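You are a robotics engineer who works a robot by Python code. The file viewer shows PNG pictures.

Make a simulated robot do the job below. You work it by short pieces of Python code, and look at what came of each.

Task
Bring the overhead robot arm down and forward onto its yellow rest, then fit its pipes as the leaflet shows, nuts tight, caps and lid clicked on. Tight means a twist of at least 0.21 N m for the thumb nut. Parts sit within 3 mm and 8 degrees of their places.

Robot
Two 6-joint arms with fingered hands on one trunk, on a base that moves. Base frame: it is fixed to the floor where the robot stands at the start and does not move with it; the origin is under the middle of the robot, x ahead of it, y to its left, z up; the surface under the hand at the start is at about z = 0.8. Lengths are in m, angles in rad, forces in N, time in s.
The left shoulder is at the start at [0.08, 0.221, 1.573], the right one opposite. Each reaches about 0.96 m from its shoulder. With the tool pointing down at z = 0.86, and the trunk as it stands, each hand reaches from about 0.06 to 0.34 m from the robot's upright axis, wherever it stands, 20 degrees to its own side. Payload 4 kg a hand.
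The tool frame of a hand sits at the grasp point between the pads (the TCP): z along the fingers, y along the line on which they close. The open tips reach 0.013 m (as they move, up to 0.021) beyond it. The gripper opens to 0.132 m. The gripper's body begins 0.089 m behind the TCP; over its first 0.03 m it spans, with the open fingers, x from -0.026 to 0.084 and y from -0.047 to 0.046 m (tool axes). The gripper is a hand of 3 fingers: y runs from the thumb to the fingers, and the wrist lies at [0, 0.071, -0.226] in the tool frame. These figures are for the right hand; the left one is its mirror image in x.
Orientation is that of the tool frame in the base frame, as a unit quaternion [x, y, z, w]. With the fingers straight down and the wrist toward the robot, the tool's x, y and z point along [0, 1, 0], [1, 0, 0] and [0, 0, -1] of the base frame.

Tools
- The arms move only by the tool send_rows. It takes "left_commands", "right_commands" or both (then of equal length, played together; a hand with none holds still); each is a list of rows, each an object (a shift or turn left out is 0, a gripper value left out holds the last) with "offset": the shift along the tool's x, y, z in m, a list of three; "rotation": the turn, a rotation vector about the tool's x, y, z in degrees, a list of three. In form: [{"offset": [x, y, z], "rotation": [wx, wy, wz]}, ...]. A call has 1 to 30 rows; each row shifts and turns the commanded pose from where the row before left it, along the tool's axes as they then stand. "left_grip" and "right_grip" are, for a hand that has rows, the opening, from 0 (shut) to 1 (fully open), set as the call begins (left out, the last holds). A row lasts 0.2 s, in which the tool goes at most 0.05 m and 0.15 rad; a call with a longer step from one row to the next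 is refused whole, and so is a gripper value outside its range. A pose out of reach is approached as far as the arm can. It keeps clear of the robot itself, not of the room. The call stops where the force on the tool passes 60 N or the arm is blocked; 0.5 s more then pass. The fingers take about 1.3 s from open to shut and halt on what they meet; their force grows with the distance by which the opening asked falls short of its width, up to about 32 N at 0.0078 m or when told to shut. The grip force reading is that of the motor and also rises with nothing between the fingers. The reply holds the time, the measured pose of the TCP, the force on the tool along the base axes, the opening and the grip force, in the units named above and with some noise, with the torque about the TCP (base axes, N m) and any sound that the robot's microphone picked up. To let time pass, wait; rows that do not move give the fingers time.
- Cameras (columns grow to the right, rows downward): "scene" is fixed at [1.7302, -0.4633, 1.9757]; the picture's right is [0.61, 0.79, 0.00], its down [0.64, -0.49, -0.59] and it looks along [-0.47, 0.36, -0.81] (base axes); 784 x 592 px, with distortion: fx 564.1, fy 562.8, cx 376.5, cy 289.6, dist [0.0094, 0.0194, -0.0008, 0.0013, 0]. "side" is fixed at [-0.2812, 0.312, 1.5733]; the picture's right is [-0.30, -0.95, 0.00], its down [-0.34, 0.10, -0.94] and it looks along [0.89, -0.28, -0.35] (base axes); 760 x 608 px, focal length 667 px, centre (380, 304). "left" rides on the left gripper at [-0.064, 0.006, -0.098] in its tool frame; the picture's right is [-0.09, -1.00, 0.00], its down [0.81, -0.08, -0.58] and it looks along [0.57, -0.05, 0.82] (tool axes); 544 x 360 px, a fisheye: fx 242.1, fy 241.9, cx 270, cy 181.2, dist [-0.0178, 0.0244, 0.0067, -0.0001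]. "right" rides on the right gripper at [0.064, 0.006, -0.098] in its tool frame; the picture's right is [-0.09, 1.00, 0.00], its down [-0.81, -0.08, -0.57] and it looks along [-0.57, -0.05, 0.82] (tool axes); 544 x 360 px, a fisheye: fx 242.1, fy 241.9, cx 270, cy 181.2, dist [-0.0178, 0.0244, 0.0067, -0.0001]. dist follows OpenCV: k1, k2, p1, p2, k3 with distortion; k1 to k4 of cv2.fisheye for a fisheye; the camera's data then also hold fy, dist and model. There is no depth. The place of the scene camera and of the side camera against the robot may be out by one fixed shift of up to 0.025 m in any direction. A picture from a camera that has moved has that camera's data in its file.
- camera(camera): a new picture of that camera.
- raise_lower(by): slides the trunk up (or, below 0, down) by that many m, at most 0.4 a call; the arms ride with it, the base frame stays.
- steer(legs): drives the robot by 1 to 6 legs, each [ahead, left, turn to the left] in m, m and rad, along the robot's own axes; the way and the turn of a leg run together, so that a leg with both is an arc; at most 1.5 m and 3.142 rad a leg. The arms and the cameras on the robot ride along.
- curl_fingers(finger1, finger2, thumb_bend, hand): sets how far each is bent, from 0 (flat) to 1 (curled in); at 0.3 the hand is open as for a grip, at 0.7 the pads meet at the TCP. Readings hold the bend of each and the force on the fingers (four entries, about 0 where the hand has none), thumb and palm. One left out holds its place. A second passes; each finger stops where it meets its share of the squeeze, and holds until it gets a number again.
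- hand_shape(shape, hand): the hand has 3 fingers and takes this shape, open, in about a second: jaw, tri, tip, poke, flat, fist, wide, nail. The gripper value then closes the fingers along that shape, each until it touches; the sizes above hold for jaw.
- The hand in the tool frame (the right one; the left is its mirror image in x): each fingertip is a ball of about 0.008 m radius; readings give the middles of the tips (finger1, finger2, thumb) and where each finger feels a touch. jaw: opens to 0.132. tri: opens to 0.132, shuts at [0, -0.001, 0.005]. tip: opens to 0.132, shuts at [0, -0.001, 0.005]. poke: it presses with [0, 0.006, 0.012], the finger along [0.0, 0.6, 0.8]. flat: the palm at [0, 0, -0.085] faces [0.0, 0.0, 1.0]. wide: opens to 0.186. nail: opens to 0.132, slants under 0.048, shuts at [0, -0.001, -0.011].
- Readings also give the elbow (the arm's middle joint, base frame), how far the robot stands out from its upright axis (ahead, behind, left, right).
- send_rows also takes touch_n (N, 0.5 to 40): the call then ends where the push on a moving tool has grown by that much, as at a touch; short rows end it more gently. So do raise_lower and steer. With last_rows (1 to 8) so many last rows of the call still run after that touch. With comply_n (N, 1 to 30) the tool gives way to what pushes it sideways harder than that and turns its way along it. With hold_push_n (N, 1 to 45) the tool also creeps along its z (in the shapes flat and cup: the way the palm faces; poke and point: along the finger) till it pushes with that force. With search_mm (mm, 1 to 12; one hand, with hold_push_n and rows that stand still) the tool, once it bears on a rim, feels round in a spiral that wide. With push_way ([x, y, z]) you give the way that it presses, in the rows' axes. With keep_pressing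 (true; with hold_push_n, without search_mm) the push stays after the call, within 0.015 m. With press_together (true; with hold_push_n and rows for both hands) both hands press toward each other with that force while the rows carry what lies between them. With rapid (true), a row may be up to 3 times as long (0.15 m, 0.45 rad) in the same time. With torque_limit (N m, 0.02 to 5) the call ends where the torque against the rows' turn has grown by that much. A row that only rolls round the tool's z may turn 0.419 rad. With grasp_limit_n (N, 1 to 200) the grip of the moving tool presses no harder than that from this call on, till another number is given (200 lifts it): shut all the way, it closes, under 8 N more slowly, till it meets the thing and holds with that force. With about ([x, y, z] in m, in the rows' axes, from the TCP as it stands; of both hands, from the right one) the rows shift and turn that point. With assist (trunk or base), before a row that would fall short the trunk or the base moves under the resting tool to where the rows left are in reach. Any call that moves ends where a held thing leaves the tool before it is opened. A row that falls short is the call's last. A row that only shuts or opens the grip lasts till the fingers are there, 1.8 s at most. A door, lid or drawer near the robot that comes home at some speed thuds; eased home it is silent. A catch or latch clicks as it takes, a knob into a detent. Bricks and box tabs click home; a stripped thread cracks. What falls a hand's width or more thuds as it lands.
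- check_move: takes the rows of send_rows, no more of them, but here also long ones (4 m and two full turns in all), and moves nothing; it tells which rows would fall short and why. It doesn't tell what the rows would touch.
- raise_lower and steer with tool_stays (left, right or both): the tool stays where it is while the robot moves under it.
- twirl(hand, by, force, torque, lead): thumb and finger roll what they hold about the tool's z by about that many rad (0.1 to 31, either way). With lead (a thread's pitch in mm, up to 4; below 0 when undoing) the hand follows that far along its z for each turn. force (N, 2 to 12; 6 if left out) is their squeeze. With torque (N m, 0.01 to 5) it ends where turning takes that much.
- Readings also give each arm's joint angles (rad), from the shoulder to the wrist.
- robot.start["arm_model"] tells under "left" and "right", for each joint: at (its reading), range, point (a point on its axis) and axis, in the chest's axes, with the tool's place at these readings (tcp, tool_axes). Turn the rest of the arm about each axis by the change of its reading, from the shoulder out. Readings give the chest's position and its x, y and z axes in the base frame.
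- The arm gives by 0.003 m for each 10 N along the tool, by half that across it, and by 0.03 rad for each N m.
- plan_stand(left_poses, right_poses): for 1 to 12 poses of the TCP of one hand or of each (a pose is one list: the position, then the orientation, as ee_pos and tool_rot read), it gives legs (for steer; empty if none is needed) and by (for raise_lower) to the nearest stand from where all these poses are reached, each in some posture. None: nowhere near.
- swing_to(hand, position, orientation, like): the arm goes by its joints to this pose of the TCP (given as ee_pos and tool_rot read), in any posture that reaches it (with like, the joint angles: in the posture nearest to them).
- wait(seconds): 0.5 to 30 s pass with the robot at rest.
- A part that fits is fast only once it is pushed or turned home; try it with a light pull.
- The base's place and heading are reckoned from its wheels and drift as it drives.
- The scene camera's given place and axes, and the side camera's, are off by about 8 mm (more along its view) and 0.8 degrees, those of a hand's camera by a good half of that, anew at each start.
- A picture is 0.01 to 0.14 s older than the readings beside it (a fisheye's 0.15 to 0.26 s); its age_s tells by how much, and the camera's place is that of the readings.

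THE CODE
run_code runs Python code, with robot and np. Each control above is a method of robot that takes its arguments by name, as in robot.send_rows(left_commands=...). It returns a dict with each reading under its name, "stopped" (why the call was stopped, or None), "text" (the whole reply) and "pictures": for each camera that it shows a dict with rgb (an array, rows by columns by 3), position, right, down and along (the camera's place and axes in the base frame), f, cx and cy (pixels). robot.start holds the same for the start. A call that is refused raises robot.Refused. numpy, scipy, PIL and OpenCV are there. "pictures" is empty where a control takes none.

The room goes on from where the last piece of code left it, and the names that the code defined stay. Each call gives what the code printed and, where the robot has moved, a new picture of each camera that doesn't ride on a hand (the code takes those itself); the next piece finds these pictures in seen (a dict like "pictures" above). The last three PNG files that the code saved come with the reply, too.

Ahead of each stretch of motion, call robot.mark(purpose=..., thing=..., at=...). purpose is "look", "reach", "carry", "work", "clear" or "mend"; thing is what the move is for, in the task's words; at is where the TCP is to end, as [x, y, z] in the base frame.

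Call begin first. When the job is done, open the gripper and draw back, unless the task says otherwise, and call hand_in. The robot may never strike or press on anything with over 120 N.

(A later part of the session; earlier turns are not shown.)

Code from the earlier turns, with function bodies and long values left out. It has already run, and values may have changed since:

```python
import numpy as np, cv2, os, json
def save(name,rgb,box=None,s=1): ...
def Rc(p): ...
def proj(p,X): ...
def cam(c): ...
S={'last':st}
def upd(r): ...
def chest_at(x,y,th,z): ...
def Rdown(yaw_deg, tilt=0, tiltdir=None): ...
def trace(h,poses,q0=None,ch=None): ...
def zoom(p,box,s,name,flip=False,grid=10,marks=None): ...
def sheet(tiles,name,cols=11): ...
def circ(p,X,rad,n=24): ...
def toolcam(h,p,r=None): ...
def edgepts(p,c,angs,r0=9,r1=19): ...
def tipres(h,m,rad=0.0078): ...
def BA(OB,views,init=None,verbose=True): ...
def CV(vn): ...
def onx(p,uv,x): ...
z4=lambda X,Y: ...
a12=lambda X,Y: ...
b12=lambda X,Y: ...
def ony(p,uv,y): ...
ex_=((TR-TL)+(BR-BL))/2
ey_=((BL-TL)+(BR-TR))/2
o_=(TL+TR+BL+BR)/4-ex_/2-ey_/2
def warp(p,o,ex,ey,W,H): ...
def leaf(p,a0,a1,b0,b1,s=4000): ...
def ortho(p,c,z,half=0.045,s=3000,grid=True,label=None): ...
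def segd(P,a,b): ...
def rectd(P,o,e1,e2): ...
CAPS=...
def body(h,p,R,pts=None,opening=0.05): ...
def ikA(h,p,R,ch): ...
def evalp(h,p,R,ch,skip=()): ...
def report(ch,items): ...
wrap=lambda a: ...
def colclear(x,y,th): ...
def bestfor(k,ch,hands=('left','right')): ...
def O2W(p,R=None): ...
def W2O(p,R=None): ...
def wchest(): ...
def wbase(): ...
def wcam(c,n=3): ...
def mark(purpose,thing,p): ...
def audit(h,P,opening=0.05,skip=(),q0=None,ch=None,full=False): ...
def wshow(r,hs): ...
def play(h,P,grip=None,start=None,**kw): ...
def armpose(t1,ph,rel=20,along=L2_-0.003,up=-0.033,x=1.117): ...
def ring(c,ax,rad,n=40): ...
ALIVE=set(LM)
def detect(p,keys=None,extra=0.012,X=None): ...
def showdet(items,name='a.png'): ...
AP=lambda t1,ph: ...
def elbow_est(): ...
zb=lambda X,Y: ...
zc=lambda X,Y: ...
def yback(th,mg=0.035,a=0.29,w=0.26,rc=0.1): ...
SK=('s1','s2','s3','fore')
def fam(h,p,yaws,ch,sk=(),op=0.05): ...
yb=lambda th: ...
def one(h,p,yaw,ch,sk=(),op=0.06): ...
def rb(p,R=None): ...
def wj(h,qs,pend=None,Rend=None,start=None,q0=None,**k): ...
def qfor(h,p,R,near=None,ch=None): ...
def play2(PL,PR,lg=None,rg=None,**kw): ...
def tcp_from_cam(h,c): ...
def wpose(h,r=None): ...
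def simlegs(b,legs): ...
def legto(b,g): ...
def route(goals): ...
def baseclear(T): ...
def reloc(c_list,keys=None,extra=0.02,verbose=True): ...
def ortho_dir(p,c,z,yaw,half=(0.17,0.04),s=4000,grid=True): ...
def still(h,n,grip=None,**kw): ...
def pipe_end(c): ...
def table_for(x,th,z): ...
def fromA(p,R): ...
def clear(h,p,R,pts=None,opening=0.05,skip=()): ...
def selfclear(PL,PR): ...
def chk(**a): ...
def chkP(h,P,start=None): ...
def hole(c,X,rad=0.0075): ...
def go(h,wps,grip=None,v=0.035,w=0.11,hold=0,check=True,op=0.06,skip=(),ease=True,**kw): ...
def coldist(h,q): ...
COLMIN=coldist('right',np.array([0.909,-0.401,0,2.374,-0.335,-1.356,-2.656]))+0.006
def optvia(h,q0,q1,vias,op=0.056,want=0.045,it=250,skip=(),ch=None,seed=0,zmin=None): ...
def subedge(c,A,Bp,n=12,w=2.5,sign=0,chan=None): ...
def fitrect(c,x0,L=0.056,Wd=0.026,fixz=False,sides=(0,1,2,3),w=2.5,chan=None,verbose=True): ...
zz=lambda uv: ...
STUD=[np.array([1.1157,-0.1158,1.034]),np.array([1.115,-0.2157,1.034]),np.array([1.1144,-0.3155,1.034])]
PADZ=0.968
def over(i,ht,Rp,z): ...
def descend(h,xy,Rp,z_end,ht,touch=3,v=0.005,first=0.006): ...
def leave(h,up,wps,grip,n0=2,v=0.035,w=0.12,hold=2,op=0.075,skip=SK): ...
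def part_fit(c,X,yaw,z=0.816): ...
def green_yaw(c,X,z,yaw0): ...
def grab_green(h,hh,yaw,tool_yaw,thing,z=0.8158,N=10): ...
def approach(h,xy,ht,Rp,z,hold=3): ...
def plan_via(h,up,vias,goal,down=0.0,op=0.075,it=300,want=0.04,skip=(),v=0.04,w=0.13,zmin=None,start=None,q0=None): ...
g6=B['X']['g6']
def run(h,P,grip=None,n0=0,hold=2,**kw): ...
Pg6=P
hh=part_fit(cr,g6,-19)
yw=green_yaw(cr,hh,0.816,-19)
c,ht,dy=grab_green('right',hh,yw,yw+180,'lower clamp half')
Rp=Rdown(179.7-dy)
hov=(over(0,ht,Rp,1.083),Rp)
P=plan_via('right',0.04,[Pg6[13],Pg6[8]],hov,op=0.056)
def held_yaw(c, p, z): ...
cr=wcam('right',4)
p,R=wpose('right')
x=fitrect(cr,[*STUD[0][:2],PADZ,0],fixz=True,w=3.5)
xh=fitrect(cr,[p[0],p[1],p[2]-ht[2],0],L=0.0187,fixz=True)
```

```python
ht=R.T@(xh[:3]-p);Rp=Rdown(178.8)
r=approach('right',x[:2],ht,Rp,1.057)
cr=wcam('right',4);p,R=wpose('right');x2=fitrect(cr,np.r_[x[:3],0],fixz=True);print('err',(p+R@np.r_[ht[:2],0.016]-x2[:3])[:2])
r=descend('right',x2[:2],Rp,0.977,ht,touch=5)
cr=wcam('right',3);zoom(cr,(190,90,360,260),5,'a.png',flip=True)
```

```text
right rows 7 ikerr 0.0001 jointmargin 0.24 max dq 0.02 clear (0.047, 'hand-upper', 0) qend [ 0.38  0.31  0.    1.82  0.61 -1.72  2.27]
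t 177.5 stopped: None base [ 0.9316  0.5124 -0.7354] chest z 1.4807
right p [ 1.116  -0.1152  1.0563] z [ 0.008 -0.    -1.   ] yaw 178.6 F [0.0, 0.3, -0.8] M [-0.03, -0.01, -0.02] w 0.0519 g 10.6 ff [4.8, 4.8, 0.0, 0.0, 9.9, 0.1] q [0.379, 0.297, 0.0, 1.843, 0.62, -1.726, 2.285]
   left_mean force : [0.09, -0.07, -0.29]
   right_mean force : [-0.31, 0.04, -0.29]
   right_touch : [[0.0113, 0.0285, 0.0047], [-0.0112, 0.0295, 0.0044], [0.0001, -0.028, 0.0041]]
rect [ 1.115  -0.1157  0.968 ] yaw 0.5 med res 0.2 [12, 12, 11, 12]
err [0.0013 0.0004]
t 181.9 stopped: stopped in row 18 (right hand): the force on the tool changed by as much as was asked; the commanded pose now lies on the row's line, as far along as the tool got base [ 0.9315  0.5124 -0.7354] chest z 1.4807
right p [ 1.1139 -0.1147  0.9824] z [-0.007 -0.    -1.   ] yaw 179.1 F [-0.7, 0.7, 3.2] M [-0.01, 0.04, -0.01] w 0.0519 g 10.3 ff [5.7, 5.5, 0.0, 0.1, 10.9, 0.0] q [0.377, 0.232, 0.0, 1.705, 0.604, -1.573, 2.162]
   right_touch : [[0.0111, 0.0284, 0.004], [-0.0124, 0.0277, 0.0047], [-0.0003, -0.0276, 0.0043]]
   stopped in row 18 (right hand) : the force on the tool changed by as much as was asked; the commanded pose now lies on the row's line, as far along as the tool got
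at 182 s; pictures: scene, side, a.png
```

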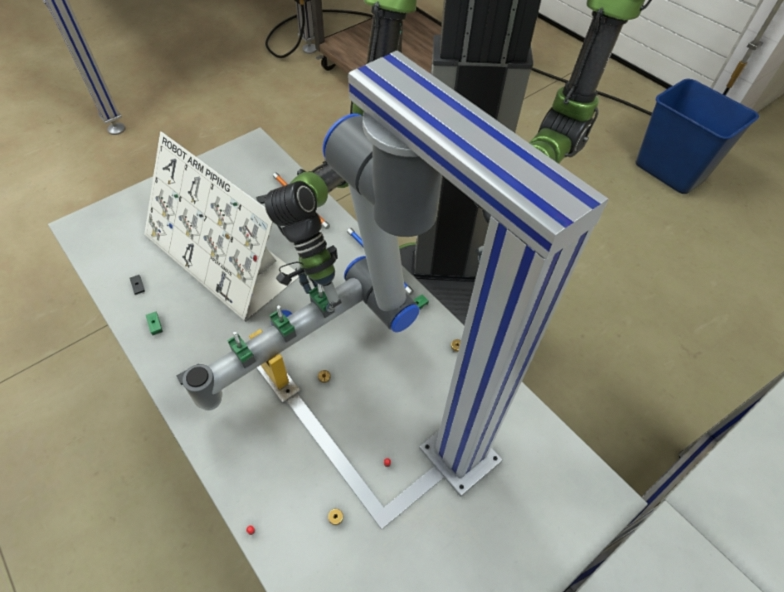

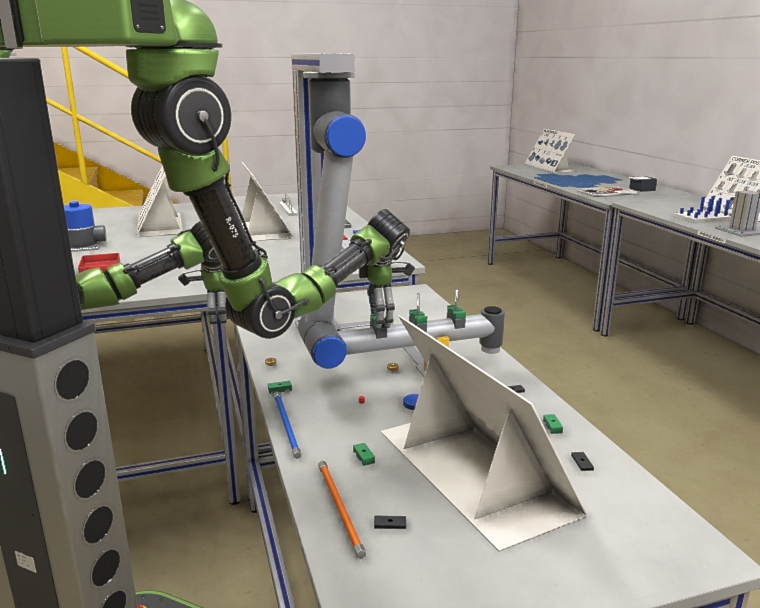

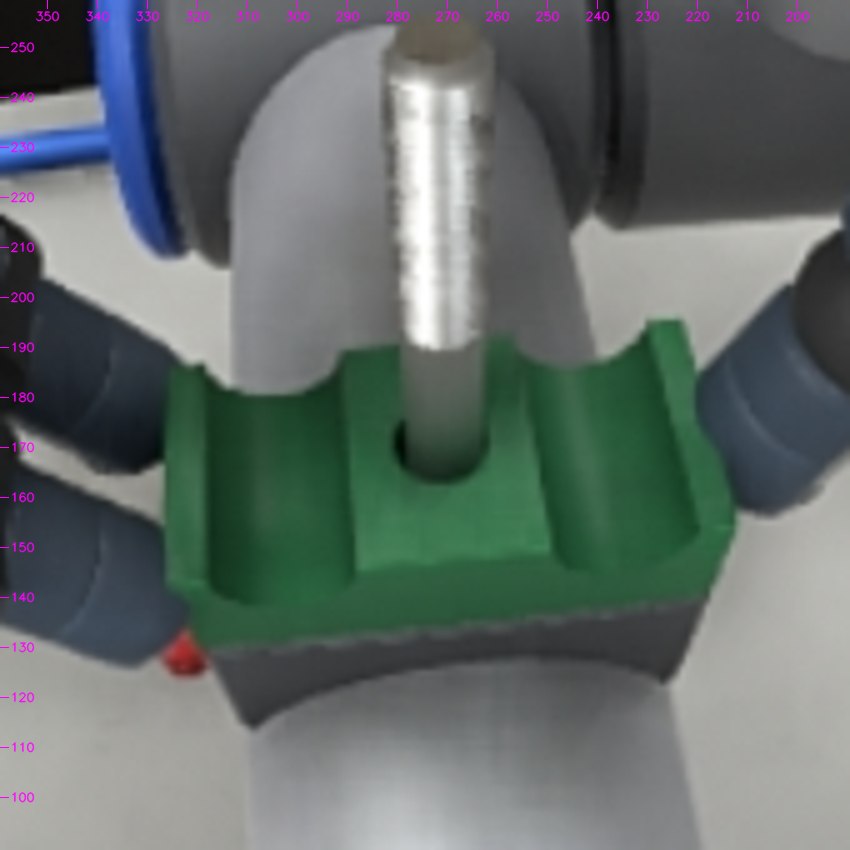

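```python
ch=wchest()
for x_,yaw in [(0.644,90.8),(0.728,90.8),(0.728,-89.2),(0.644,-89.2)]:
    for z in (0.799,0.87):
        print(x_,yaw,z,[(q.round(2).tolist(),round(m,2),round(coldist('right',q),3),clear('right',np.array([x_,0.091,z]),Rdown(yaw),pts,0.03)) for q,m,pts in ikA('right',np.array([x_,0.091,z]),Rdown(yaw),ch) if q[5]<0])
for x_,yaw in [(1.042,-90),(0.958,-90),(1.042,90),(0.958,90)]:
    for z in (0.799,0.87):
        print(x_,yaw,z,[(q.round(2).tolist(),round(m,2),round(coldist('right',q),3),clear('right',np.array([x_,0.133,z]),Rdown(yaw),pts,0.03)) for q,m,pts in ikA('right',np.array([x_,0.133,z]),Rdown(yaw),ch) if q[5]<0])
print(COLMIN)
```

```text
0.644 90.8 0.799 [([1.8, -0.36, 0.0, 1.77, 0.65, -1.07, 1.95], np.float64(0.07), np.float64(0.167), (0.06, 'hand-table'))]
0.644 90.8 0.87 [([1.8, -0.39, 0.0, 2.0, 0.6, -1.24, 2.08], np.float64(0.07), np.float64(0.169), (0.131, 'hand-table'))]
0.728 90.8 0.799 [([1.52, -0.51, 0.0, 1.87, 0.57, -0.87, 2.18], np.float64(0.35), np.float64(0.138), (0.06, 'hand-table'))]
0.728 90.8 0.87 [([1.52, -0.56, 0.0, 2.1, 0.5, -1.03, 2.3], np.float64(0.35), np.float64(0.137), (0.131, 'hand-table'))]
0.728 -89.2 0.799 []
0.728 -89.2 0.87 []
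0.644 -89.2 0.799 []
0.644 -89.2 0.87 []
1.042 -90 0.799 [([0.12, -0.16, 0.0, 1.61, 0.47, -1.97, 0.78], np.float64(0.04), np.float64(0.147), (0.023, 'wrist-elbow'))]
1.042 -90 0.87 []
0.958 -90 0.799 []
0.958 -90 0.87 []
1.042 90 0.799 [([-0.3, -0.39, 0.0, 1.79, -0.69, -1.17, -1.8], np.float64(0.76), np.float64(0.125), (0.044, 'hand-elbow'))]
1.042 90 0.87 [([-0.3, -0.42, 0.0, 2.03, -0.65, -1.32, -1.93], np.float64(0.54), np.float64(0.125), (0.041, 'fing-elbow'))]
0.958 90 0.799 [([-0.07, -0.57, 0.0, 1.9, -0.66, -0.96, -1.95], np.float64(0.58), np.float64(0.097), (0.06, 'hand-table'))]
0.958 90 0.87 [([-0.07, -0.62, 0.0, 2.13, -0.6, -1.12, -2.08], np.float64(0.43), np.float64(0.098), (0.103, 'hand-elbow'))]
0.08309040029311682
at 182 s; pictures: none, as the robot has not moved
```

```python
import inspect, time
from PIL import Image
for c in ['scene','side','right']:
    p=cam(c); im=Image.fromarray(p['rgb']); im=im.resize((int(im.width*1.6),int(im.height*1.6)),Image.LANCZOS); im.save(f'cur_{c}.png')
wshow(S['last'],['left','right'])
```

```text
t 181.9 stopped: stopped in row 18 (right hand): the force on the tool changed by as much as was asked; the commanded pose now lies on the row's line, as far along as the tool got base [ 0.9315  0.5124 -0.7354] chest z 1.4807
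left p [1.2997 0.2408 0.948 ] z [ 0.001  0.001 -1.   ] yaw 174.8 F [0.0, -0.6, -0.1] M [0.0, 0.01, -0.01] w 0.029 g 0.0 ff [0.1, 0.0, 0.1, 0.0, 0.0, 0.1] q [-0.599, 0.026, 0.0, 1.854, -0.656, -1.607, -2.018]
right p [ 1.1139 -0.1147  0.9824] z [-0.007 -0.    -1.   ] yaw 179.1 F [-0.7, 0.7, 3.2] M [-0.01, 0.04, -0.01] w 0.0519 g 10.3 ff [5.7, 5.5, 0.0, 0.1, 10.9, 0.0] q [0.377, 0.232, 0.0, 1.705, 0.604, -1.573, 2.162]
   right_touch : [[0.0111, 0.0284, 0.004], [-0.0124, 0.0277, 0.0047], [-0.0003, -0.0276, 0.0043]]
   stopped in row 18 (right hand) : the force on the tool changed by as much as was asked; the commanded pose now lies on the row's line, as far along as the tool got
at 182 s; pictures: cur_scene.png, cur_side.png, cur_right.png
```

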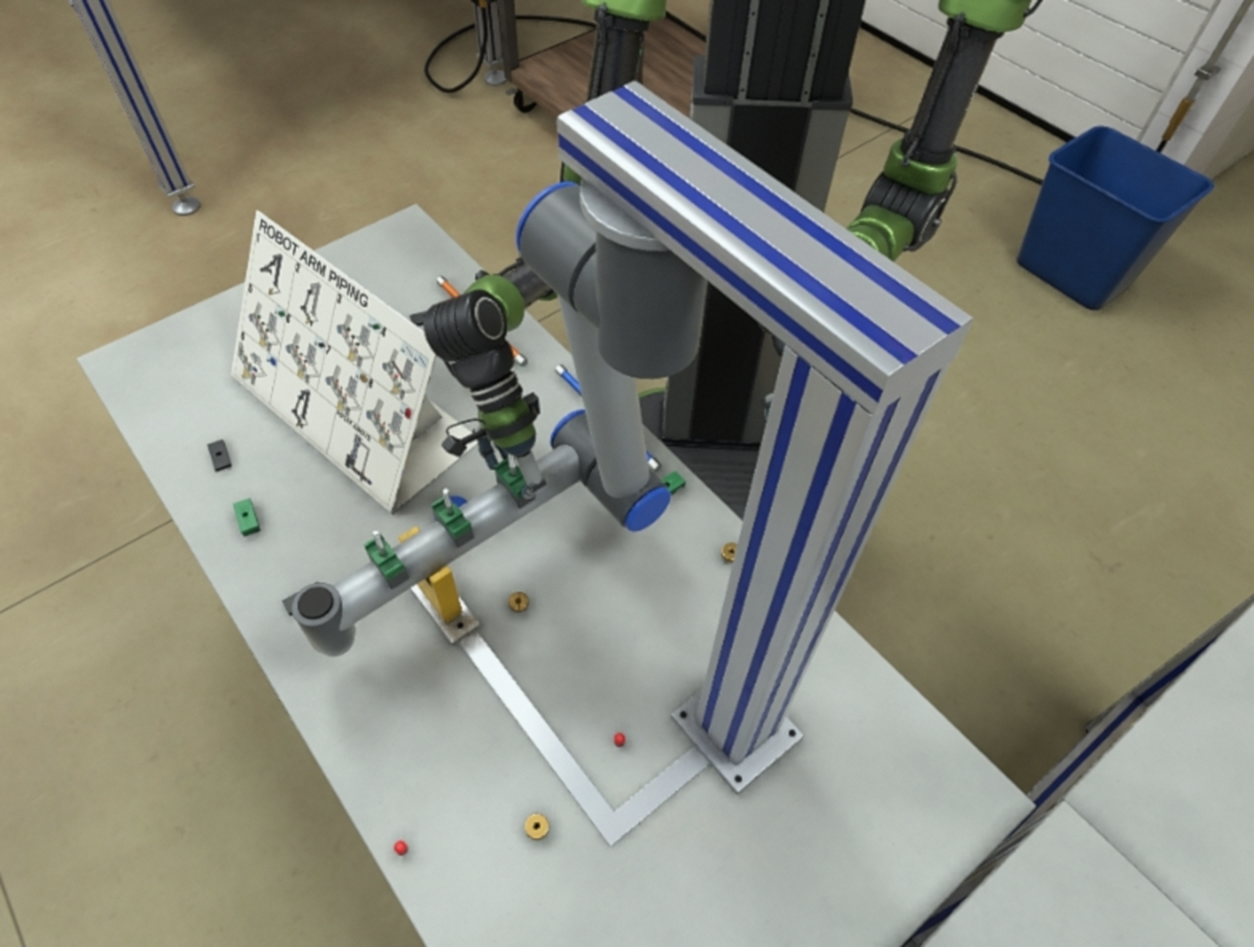

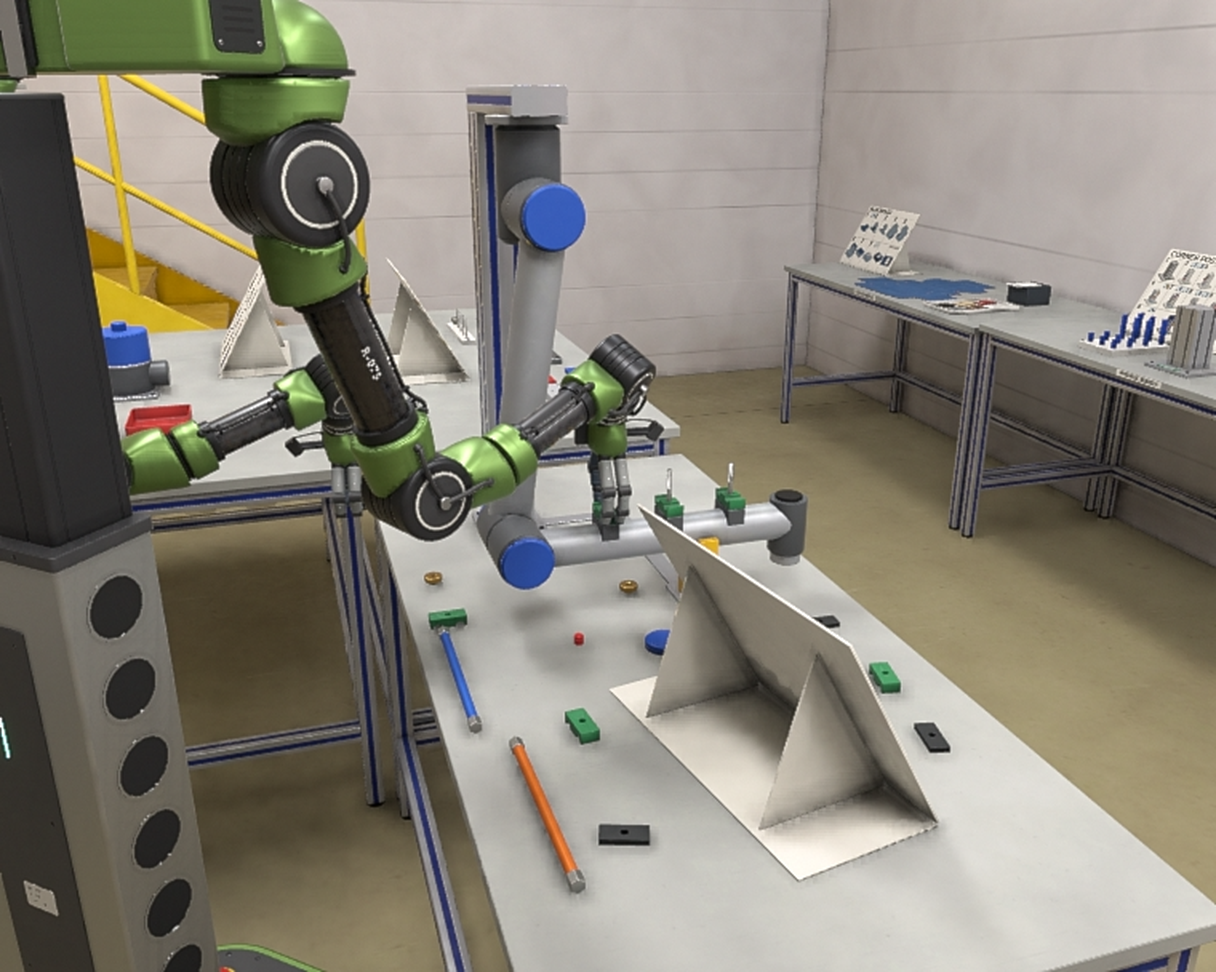

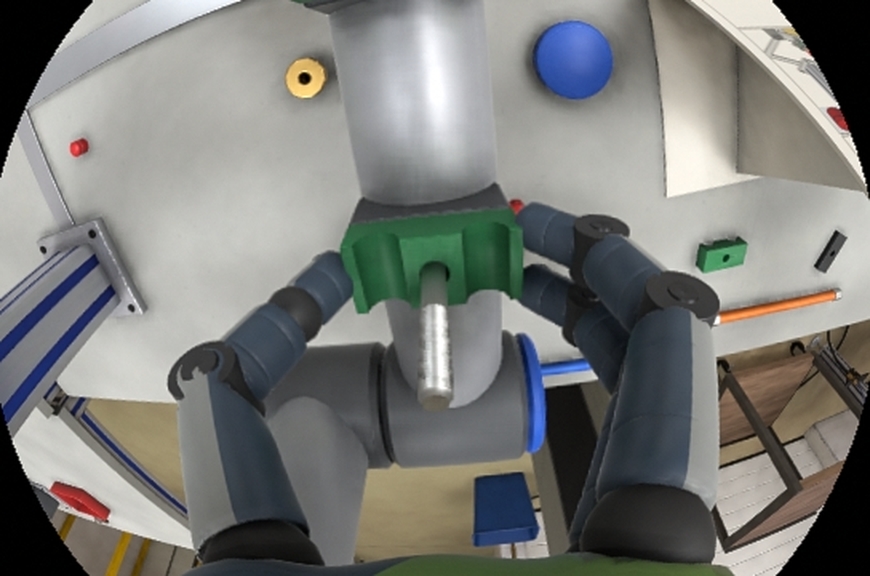

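```python
b=wbase()
def famq(h,p,yaw,ch,sk=(),op=0.05):
    out=[]
    for q,mg,pts in ikA(h,np.array(p),Rdown(yaw),ch):
        if q[5]>0: continue
        c=clear(h,np.array(p),Rdown(yaw),pts,op,sk);out.append((round(float(mg),2),c[0],round(float(coldist(h,q)),3),round(q[6],1)))
    return out
T=[('or x.728',(0.728,0.091,0.799),90.8),('or hover',(0.728,0.091,0.87),90.8),
('bl 1.042',(1.042,0.133,0.799),-90),('bl 1.042h',(1.042,0.133,0.88),-90),('bl .958',(0.958,0.133,0.799),-90),('bl .958h',(0.958,0.133,0.88),-90),
('g5',(0.83,0.003,0.816),-175),('g5h',(0.83,0.003,0.88),-175),('pl3',(0.619,0.018,0.799),161),('pl3h',(0.619,0.018,0.87),161),
('p174',(1.1315,-0.174,0.972),180),('p174h',(1.1315,-0.174,1.08),180),('p258',(1.0985,-0.258,0.972),180),('p258h',(1.0985,-0.258,1.08),180),
('s1',(1.115,-0.116,0.99),180),('s1h',(1.115,-0.116,1.085),180),('s3',(1.115,-0.316,0.99),180),('s3h',(1.115,-0.316,1.085),180)]
for n,p,y in T:
    print(n.ljust(10),[famq('right',p,y,chest_at(*b,z),SK) for z in (1.48,1.52,1.56,1.60)])
print(COLMIN)
```

```text
or x.728   [[(0.32, 0.06, 0.143, np.float64(2.1))], [(0.32, 0.06, 0.143, np.float64(2.1))], [(0.32, 0.06, 0.143, np.float64(2.0)), (0.09, 0.06, 0.422, np.float64(-0.4))], [(0.32, 0.06, 0.143, np.float64(1.8)), (0.19, 0.06, 0.4, np.float64(-0.3))]]
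or hover   [[(0.31, 0.131, 0.143, np.float64(2.3))], [(0.32, 0.131, 0.143, np.float64(2.2))], [(0.32, 0.131, 0.143, np.float64(2.1))], [(0.32, 0.131, 0.143, np.float64(2.0)), (0.01, 0.131, 0.437, np.float64(-0.4))]]
bl 1.042   [[(0.03, 0.023, 0.142, np.float64(0.8))], [(0.14, 0.023, 0.152, np.float64(0.7))], [(0.25, 0.023, 0.168, np.float64(0.7))], [(0.38, 0.023, 0.191, np.float64(0.6))]]
bl 1.042h  [[], [], [(0.03, 0.024, 0.142, np.float64(0.8))], [(0.14, 0.024, 0.152, np.float64(0.7))]]
bl .958    [[], [(0.06, 0.06, 0.107, np.float64(0.5))], [(0.18, 0.06, 0.124, np.float64(0.4))], [(0.3, 0.06, 0.146, np.float64(0.4))]]
bl .958h   [[], [], [], [(0.06, 0.084, 0.107, np.float64(0.5))]]
g5         [[(0.26, 0.03, 0.145, np.float64(1.2))], [(0.36, 0.03, 0.152, np.float64(1.2))], [(0.46, 0.03, 0.164, np.float64(1.1))], [(0.56, 0.03, 0.182, np.float64(1.0))]]
g5h        [[(0.12, 0.047, 0.14, np.float64(1.4))], [(0.21, 0.047, 0.142, np.float64(1.3))], [(0.3, 0.047, 0.147, np.float64(1.2))], [(0.4, 0.047, 0.156, np.float64(1.1))]]
pl3        [[(0.18, 0.06, 0.195, np.float64(1.1))], [(0.18, 0.06, 0.203, np.float64(1.0))], [(0.18, 0.06, 0.217, np.float64(0.9)), (0.03, 0.06, 0.419, np.float64(0.1))], [(0.18, 0.06, 0.242, np.float64(0.8)), (0.19, 0.06, 0.386, np.float64(0.2))]]
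pl3h       [[(0.04, 0.107, 0.189, np.float64(1.2))], [(0.14, 0.107, 0.191, np.float64(1.1))], [(0.18, 0.107, 0.196, np.float64(1.1))], [(0.18, 0.107, 0.205, np.float64(1.0))]]
p174       [[(0.5, 0.071, 0.343, np.float64(2.1))], [(0.59, 0.071, 0.34, np.float64(2.0))], [(0.68, 0.071, 0.341, np.float64(1.9))], [(0.78, 0.071, 0.347, np.float64(1.9))]]
p174h      [[(0.27, 0.082, 0.371, np.float64(2.2))], [(0.35, 0.082, 0.358, np.float64(2.2))], [(0.44, 0.082, 0.348, np.float64(2.1))], [(0.53, 0.082, 0.342, np.float64(2.1))]]
p258       [[(0.53, 0.025, 0.406, np.float64(1.9))], [(0.62, 0.025, 0.407, np.float64(1.8))], [(0.73, 0.025, 0.415, np.float64(1.7))], [(0.57, 0.025, 0.433, np.float64(1.6))]]
p258h      [[(0.31, 0.131, 0.422, np.float64(2.1))], [(0.39, 0.132, 0.414, np.float64(2.0))], [(0.47, 0.132, 0.408, np.float64(2.0))], [(0.56, 0.132, 0.406, np.float64(1.9))]]
s1         [[(0.41, 0.053, 0.293, np.float64(2.2))], [(0.5, 0.053, 0.285, np.float64(2.1))], [(0.6, 0.053, 0.281, np.float64(2.0))], [(0.69, 0.053, 0.281, np.float64(2.0))]]
s1h        [[(0.2, 0.042, 0.327, np.float64(2.3))], [(0.29, 0.042, 0.31, np.float64(2.2))], [(0.38, 0.042, 0.297, np.float64(2.2))], [(0.47, 0.042, 0.287, np.float64(2.1))]]
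s3         [[(0.63, 0.051, 0.468, np.float64(1.8))], [(0.52, 0.051, 0.478, np.float64(1.7))], [], []]
s3h        [[(0.42, 0.124, 0.471, np.float64(2.0))], [(0.5, 0.124, 0.467, np.float64(1.9))], [(0.59, 0.124, 0.467, np.float64(1.9))], [(0.61, 0.122, 0.472, np.float64(1.8))]]
0.08309040029311682
at 182 s; pictures: none, as the robot has not moved
```

```python
for k in ('g3','g4','g6'): ALIVE.discard(k)
HELD={'left':[],'right':[]}
_body0=body
def body(h,p,R,pts=None,opening=0.05):
    P,r,nm=_body0(h,p,R,pts,opening)
    if HELD[h]:
        P=np.r_[P,[p+R@np.array(a) for a,_ in HELD[h]]];r=np.r_[r,[b for _,b in HELD[h]]];nm=nm+['held']*len(HELD[h])
    return P,r,nm
def clear(h,p,R,pts=None,opening=0.05,skip=()):
    P,r,nm=body(h,p,R,pts,opening);best=(9,'')
    D={k:segd(P,a,b)-c for k,(a,b,c) in CAPS.items() if k not in skip}
    D['leaf']=rectd(P,o_,ex_,ey_)-.003
    for k,(b_) in enumerate([(0.8355,-0.0855,0.803),(0.588,-0.133,0.803)]): D['sup%d'%k]=segd(P,b_,o_+ex_*(0.8,0.2)[k]+ey_*0.2)-.003
    dy=np.maximum(np.maximum(-0.515-P[:,1],P[:,1]-0.172),0);tb=np.where(dy==0,P[:,2]-0.802,np.hypot(dy,np.maximum(P[:,2]-0.802,0)));tb[5:13]=1
    if HELD[h] and 'heldtable' in skip: tb[-len(HELD[h]):]=1
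    D['table']=tb
    for k,d in D.items():
        d=d-r;i=d.argmin()
        if d[i]<best[0]: best=(round(float(d[i]),3),nm[i]+'-'+k)
    return best
p,R=wpose('right')
mark('clear','lower green clamp half',p+[0,0,0.11])
r=upd(robot.hand_shape(shape='nail',hand='right'));wshow(r,['right'])
print(r['right_fingertips'])
if r['stopped'] is None and r['right_width']>0.1:
    r=upd(robot.raise_lower(by=0.11));wshow(r,['left','right'])
c=wcam('right',2);save(c['rgb'],'r.png',2) if 's' in inspect.signature(save).parameters else None
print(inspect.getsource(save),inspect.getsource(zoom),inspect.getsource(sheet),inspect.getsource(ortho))
```

```text
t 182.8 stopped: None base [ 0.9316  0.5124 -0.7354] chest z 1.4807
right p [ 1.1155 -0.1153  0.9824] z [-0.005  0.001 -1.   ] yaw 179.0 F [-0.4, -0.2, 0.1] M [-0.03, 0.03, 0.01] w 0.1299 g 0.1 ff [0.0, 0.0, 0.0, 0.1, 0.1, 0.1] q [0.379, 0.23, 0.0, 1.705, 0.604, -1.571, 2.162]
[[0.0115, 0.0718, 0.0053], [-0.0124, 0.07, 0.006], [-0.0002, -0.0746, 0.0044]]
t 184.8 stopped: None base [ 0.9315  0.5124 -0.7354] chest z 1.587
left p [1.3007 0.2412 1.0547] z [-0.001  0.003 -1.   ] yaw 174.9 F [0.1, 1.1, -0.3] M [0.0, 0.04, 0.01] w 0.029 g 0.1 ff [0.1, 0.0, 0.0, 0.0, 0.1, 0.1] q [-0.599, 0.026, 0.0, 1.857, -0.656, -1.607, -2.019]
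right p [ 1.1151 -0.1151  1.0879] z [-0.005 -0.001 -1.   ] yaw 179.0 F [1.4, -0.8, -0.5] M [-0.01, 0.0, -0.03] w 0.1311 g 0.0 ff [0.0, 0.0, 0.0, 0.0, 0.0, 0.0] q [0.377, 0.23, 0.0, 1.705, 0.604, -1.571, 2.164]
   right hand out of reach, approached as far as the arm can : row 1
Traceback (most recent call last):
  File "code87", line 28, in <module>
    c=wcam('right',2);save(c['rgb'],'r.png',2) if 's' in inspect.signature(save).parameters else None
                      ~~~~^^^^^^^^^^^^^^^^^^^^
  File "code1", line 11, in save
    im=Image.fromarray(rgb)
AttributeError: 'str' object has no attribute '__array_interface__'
at 185 s; pictures: scene, side
```

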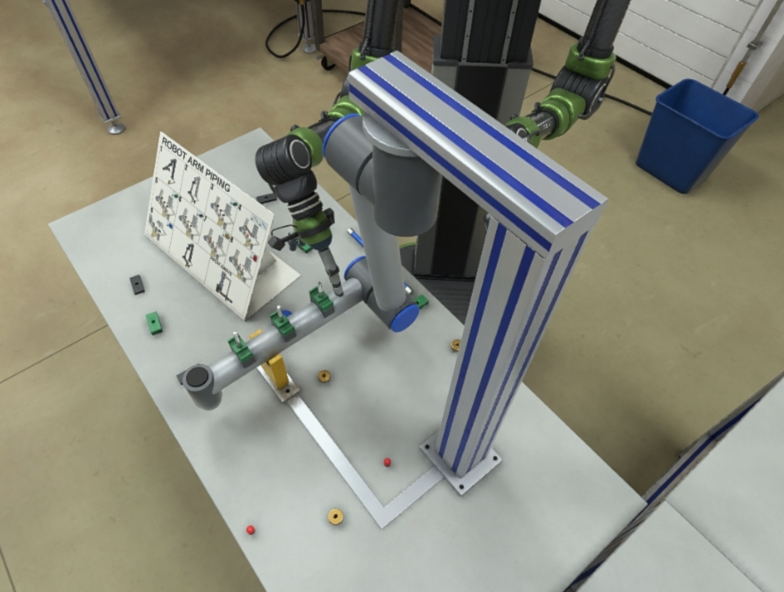

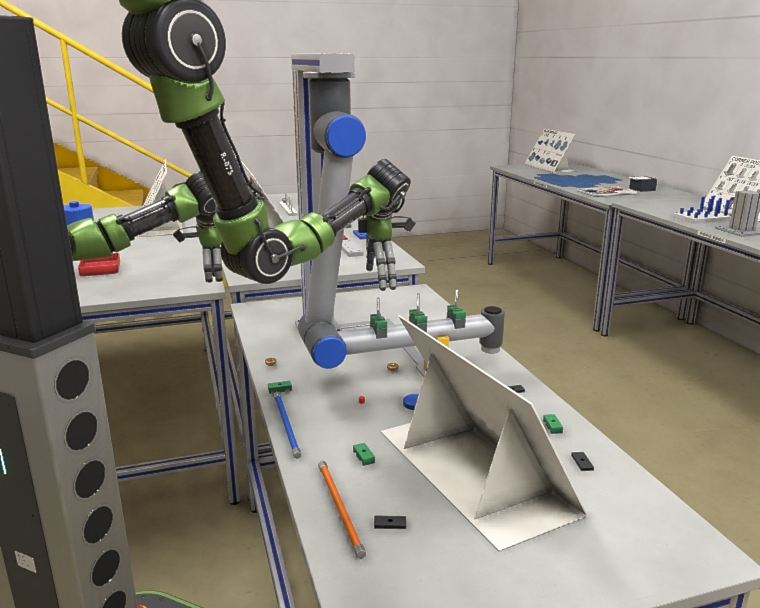

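```python
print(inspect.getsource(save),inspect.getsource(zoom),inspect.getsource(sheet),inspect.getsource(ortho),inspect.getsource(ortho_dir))
c=wcam('right',3)
save('r.png',c['rgb'],2) if len(inspect.signature(save).parameters)>2 else save('r.png',c['rgb'])
print(S['last']['text'][:1500])
```

```text
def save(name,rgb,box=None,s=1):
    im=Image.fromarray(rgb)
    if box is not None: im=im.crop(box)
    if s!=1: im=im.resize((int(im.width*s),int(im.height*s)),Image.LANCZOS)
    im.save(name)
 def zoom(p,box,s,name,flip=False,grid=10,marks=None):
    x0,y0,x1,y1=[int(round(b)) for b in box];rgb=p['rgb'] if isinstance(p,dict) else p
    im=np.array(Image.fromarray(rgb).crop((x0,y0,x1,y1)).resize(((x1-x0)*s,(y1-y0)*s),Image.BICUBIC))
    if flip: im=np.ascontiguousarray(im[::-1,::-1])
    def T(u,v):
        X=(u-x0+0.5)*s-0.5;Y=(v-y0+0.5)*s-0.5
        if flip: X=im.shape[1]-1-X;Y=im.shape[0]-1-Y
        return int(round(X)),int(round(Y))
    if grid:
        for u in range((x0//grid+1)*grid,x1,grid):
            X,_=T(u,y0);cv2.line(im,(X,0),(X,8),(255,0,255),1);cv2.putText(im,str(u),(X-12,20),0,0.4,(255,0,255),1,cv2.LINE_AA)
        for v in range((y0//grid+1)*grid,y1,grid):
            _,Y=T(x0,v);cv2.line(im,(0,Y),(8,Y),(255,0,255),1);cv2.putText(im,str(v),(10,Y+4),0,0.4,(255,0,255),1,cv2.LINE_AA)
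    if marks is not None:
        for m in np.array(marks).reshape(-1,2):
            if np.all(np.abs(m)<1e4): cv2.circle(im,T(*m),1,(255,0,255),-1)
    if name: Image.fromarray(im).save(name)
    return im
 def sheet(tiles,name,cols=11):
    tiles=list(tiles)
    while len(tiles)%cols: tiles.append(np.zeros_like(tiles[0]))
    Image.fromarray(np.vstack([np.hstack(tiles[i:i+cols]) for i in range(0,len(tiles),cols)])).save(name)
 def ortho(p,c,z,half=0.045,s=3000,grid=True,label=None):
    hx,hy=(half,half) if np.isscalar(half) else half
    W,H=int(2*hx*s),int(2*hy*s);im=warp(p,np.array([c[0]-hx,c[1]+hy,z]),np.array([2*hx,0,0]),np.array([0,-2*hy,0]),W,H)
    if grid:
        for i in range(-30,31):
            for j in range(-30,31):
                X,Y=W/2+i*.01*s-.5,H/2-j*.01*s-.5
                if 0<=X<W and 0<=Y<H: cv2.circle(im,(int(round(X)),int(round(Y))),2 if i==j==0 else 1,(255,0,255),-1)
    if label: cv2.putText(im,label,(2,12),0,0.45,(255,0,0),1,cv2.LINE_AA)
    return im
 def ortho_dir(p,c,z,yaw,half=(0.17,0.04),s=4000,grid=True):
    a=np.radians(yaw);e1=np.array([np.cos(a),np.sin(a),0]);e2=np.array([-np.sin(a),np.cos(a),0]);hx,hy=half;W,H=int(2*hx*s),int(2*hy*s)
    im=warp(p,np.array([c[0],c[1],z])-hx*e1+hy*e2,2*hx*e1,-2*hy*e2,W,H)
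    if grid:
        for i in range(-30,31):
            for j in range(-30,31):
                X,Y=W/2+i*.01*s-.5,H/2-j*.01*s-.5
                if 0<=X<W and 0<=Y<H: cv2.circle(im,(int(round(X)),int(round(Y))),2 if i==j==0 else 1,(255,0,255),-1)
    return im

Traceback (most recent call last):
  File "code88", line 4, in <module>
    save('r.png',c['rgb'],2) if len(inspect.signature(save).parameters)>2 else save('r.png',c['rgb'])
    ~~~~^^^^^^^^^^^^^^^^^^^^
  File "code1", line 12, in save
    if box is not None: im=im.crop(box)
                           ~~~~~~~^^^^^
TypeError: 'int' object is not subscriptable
at 185 s; pictures: none, as the robot has not moved
```

```python
save('r.png',c['rgb'],s=2)
print(S['last']['text'][:1800])
Ro=Rdown(90.8);hov=np.array([0.728,0.091,0.875])
P=plan_via('right',0,[(np.array([0.93,0.04,1.03]),Rdown(140))],(hov,Ro),op=0.08,it=250,want=0.045)
audit('right',P,0.08,full=True);print(chkP('right',P))
```

```text
time: 184.8
left_ee_pos: [1.2847, 0.2478, 1.0548]
left_tool_rot: [-0.68, 0.733, 0.001, 0.001]
left_contact_force: [0.1, 1.1, -0.3]
left_moment: [0.0, 0.04, 0.01]
left_width: 0.029
left_grasp_force: 0.1
left_shape: nail
left_bend: [0.66, 0.66, 0.48]
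left_finger forces: [0.1, 0.0, 0.0, 0.0, 0.1, 0.1]
left_fingertips: [[-0.0121, 0.0234, -0.0105], [0.0121, 0.0227, -0.0109], [0.0, -0.0239, -0.0118]]
left_joint angles: [-0.599, 0.026, 0.0, 1.857, -0.656, -1.607, -2.019]
left_elbow: [1.129, 0.5815, 1.2151]
right_ee_pos: [1.106, -0.1125, 1.0899]
right_tool_rot: [-0.706, 0.708, 0.002, -0.002]
right_contact_force: [1.4, -0.8, -0.5]
right_moment: [-0.01, 0.0, -0.03]
right_width: 0.1311
right_grasp_force: 0.0
right_shape: nail
right_bend: [0.3, 0.3, 0.3]
right_finger forces: [0.0, 0.0, 0.0, 0.0, 0.0, 0.0]
right_fingertips: [[0.0125, 0.0746, 0.0045], [-0.0123, 0.0736, 0.0045], [-0.0003, -0.0751, 0.004]]
right_joint angles: [0.377, 0.23, 0.0, 1.705, 0.604, -1.571, 2.164]
right_elbow: [0.8822, 0.1878, 1.2308]
right hand out of reach, approached as far as the arm can: row 1
trunk travel left (down, up): [-0.84, 0.0]
robot x, y, heading: [0.9135, 0.5128, -0.72]
stands out: [0.63, 0.29, 0.319, 0.452]
chest position: [0.9122, 0.5112, 1.587]
chest axes: [[0.7525, -0.6586, -0.0022], [0.6586, 0.7525, 0.0008], [0.0011, -0.002, 1.0]]
cost 0.993 minclear 0.045
0 [ 1.098 -0.106  1.086] [ 0.39  0.19  0.    1.74  0.6  -1.55  2.17] 0.0 (0.048, 'hand-upper')
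1 [ 1.065 -0.087  1.085] [ 0.45  0.09  0.    1.86  0.61 -1.55  2.19] 0.0 (0.044, 'fing-s1')
2 [ 1.033 -0.066  1.084] [ 0.51 -0.01  0.    1.97  0.61 -1.54  2.2 ] 0.0 (0.057, 'fing-leaf')
3 [ 1.002 -0.043  1.084] [ 0.57 -0.11  0.    2.07  0.61 -1.53  2.22] 0.0 (0.054, 'fing-leaf')
4 [ 0.97  -0.022  1.084] [ 0.65 -0.2   0.    2.15  0.62 -1.51  2.23] 0.0 (0.072, 'fing-leaf')
5 [ 0.937 -0.003  1.078] [ 0.75 -0.28  0.    2.21  0.62 -1.48  2.24] 0.0 (0.083, 'fing-leaf')
6 [0.906 0.005 1.066] [ 0.85 -0.34  0.    2.21  0.62 -1.44  2.24] 0.0 (0.068, 'fing-leaf')
7 [0.879 0.01  1.052] [ 0.95 -0.37  0.    2.2   0.62 -1.38  2.23] 0.0 (0.049, 'fing-leaf')
8 [0.853 0.013 1.035] [ 1.04 -0.4   0.    2.17  0.62 -1.31  2.22] 0.0 (0.045, 'fing-leaf')
9 [0.828 0.017 1.016] [ 1.13 -0.43  0.    2.13  0.62 -1.23  2.21] 0.0 (0.05, 'fing-leaf')
10 [0.803 0.024 0.993] [ 1.21 -0.45  0.    2.07  0.62 -1.15  2.19] 0.0 (0.065, 'fing-leaf')
11 [0.779 0.035 0.966] [ 1.3  -0.46  0.    2.    0.62 -1.06  2.17] 0.0 (0.089, 'fing-leaf')
12 [0.758 0.049 0.937] [ 1.38 -0.47  0.    1.93  0.62 -0.97  2.15] 0.0 (0.113, 'fing-sup0')
13 [0.741 0.067 0.908] [ 1.45 -0.48  0.    1.85  0.61 -0.89  2.13] 0.0 (0.132, 'fing-sup0')
14 [0.731 0.083 0.885] [ 1.5  -0.48  0.    1.78  0.61 -0.83  2.12] 0.0 (0.146, 'fing-sup0')
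15 [0.728 0.091 0.875] [ 1.52 -0.48  0.    1.75  0.61 -0.8   2.11] 0.0 (0.136, 'hand-table')
right rows 16 ikerr 0.0 jointmargin 0.34 max dq 0.12 clear (0.044, 'fing-s1', 1) qend [ 1.52 -0.48  0.    1.75  0.61 -0.8   2.11]
True
at 185 s; pictures: scene, side, r.png
```

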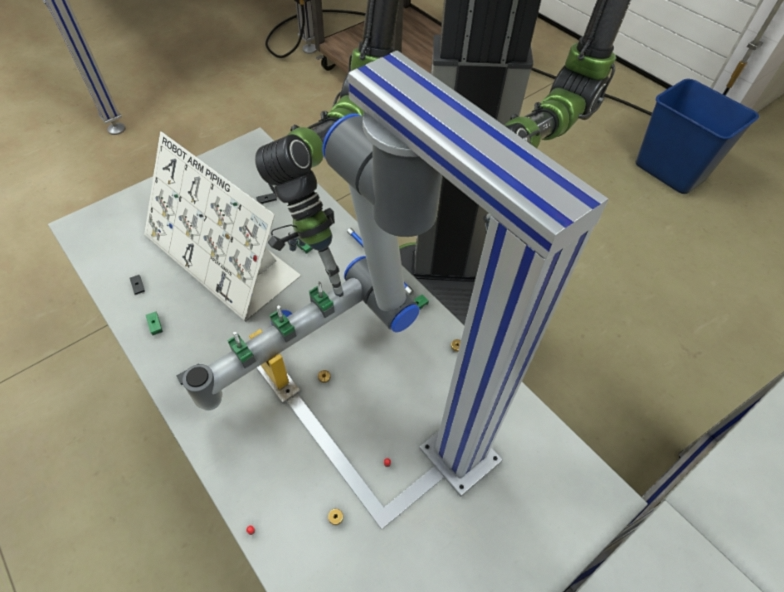

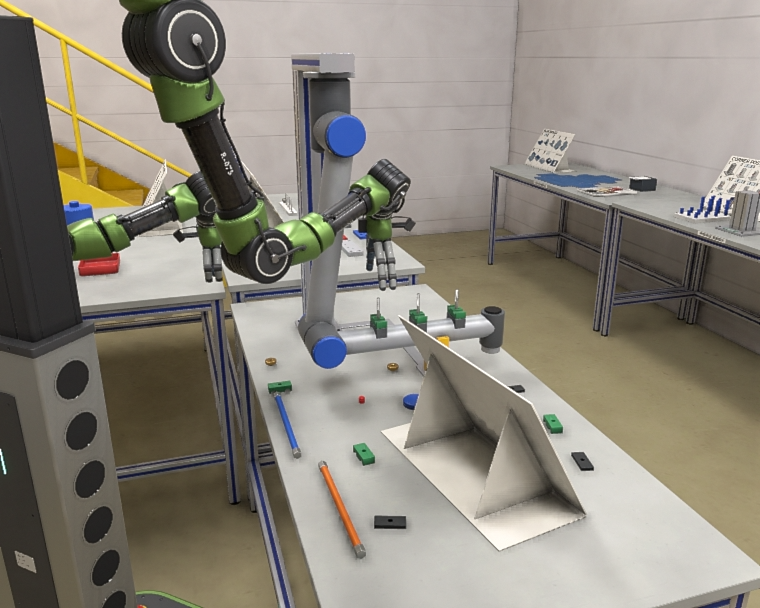

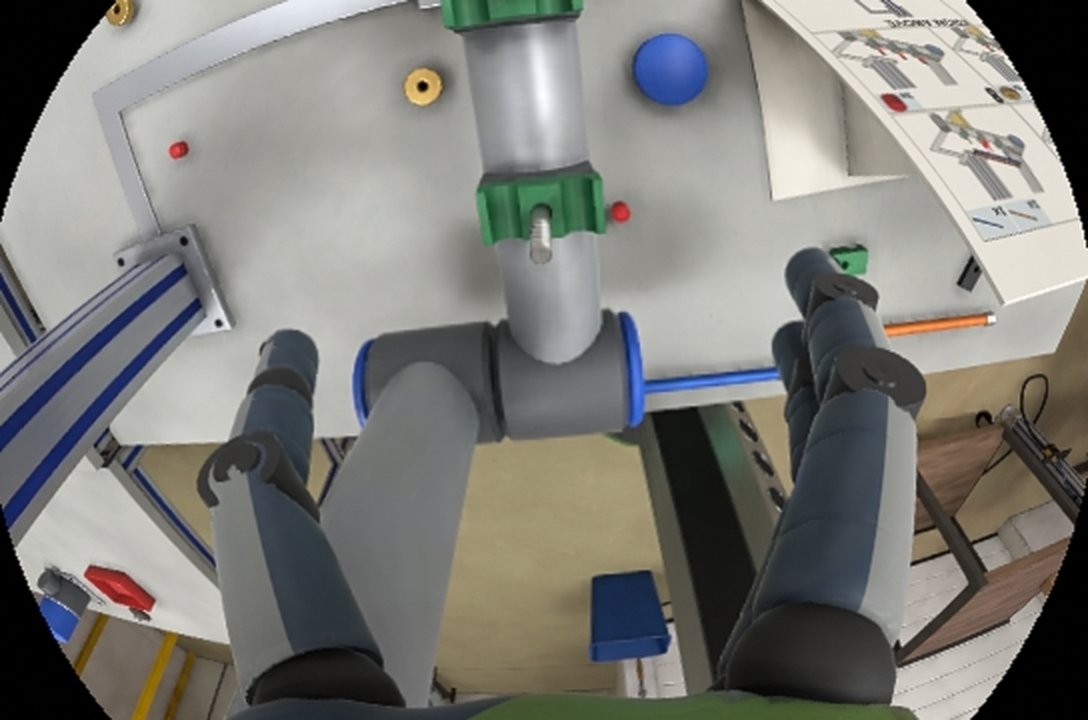

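```python
print('col',min(coldist('right',t[0]) for t in trace('right',P,None,wchest())))
mark('reach','orange pipe',[0.728,0.091,0.799])
r=run('right',P,grip=0.27,hold=3)
c=wcam('right',3);cO=c
save('r.png',c['rgb'],s=2)
Image.fromarray(ortho_dir(c,(0.728,0.091),0.808,0,(0.12,0.05),5000)).save('o.png')
```

```text
col 0.08638870232734305
t 189.6 stopped: None base [ 0.9316  0.5124 -0.7354] chest z 1.5865
right p [0.7274 0.0908 0.877 ] z [ 0.001  0.004 -1.   ] yaw 90.6 F [0.7, 0.0, -0.4] M [0.0, 0.02, -0.03] w 0.0356 g 0.0 ff [0.0, 0.0, 0.0, 0.0, 0.0, 0.1] q [1.543, -0.483, 0.0, 1.77, 0.611, -0.826, 2.108]
   left_mean force : [-0.04, 0.08, 0.03]
   right_mean force : [0.06, -0.03, -0.13]
at 190 s; pictures: scene, side, r.png, o.png
```

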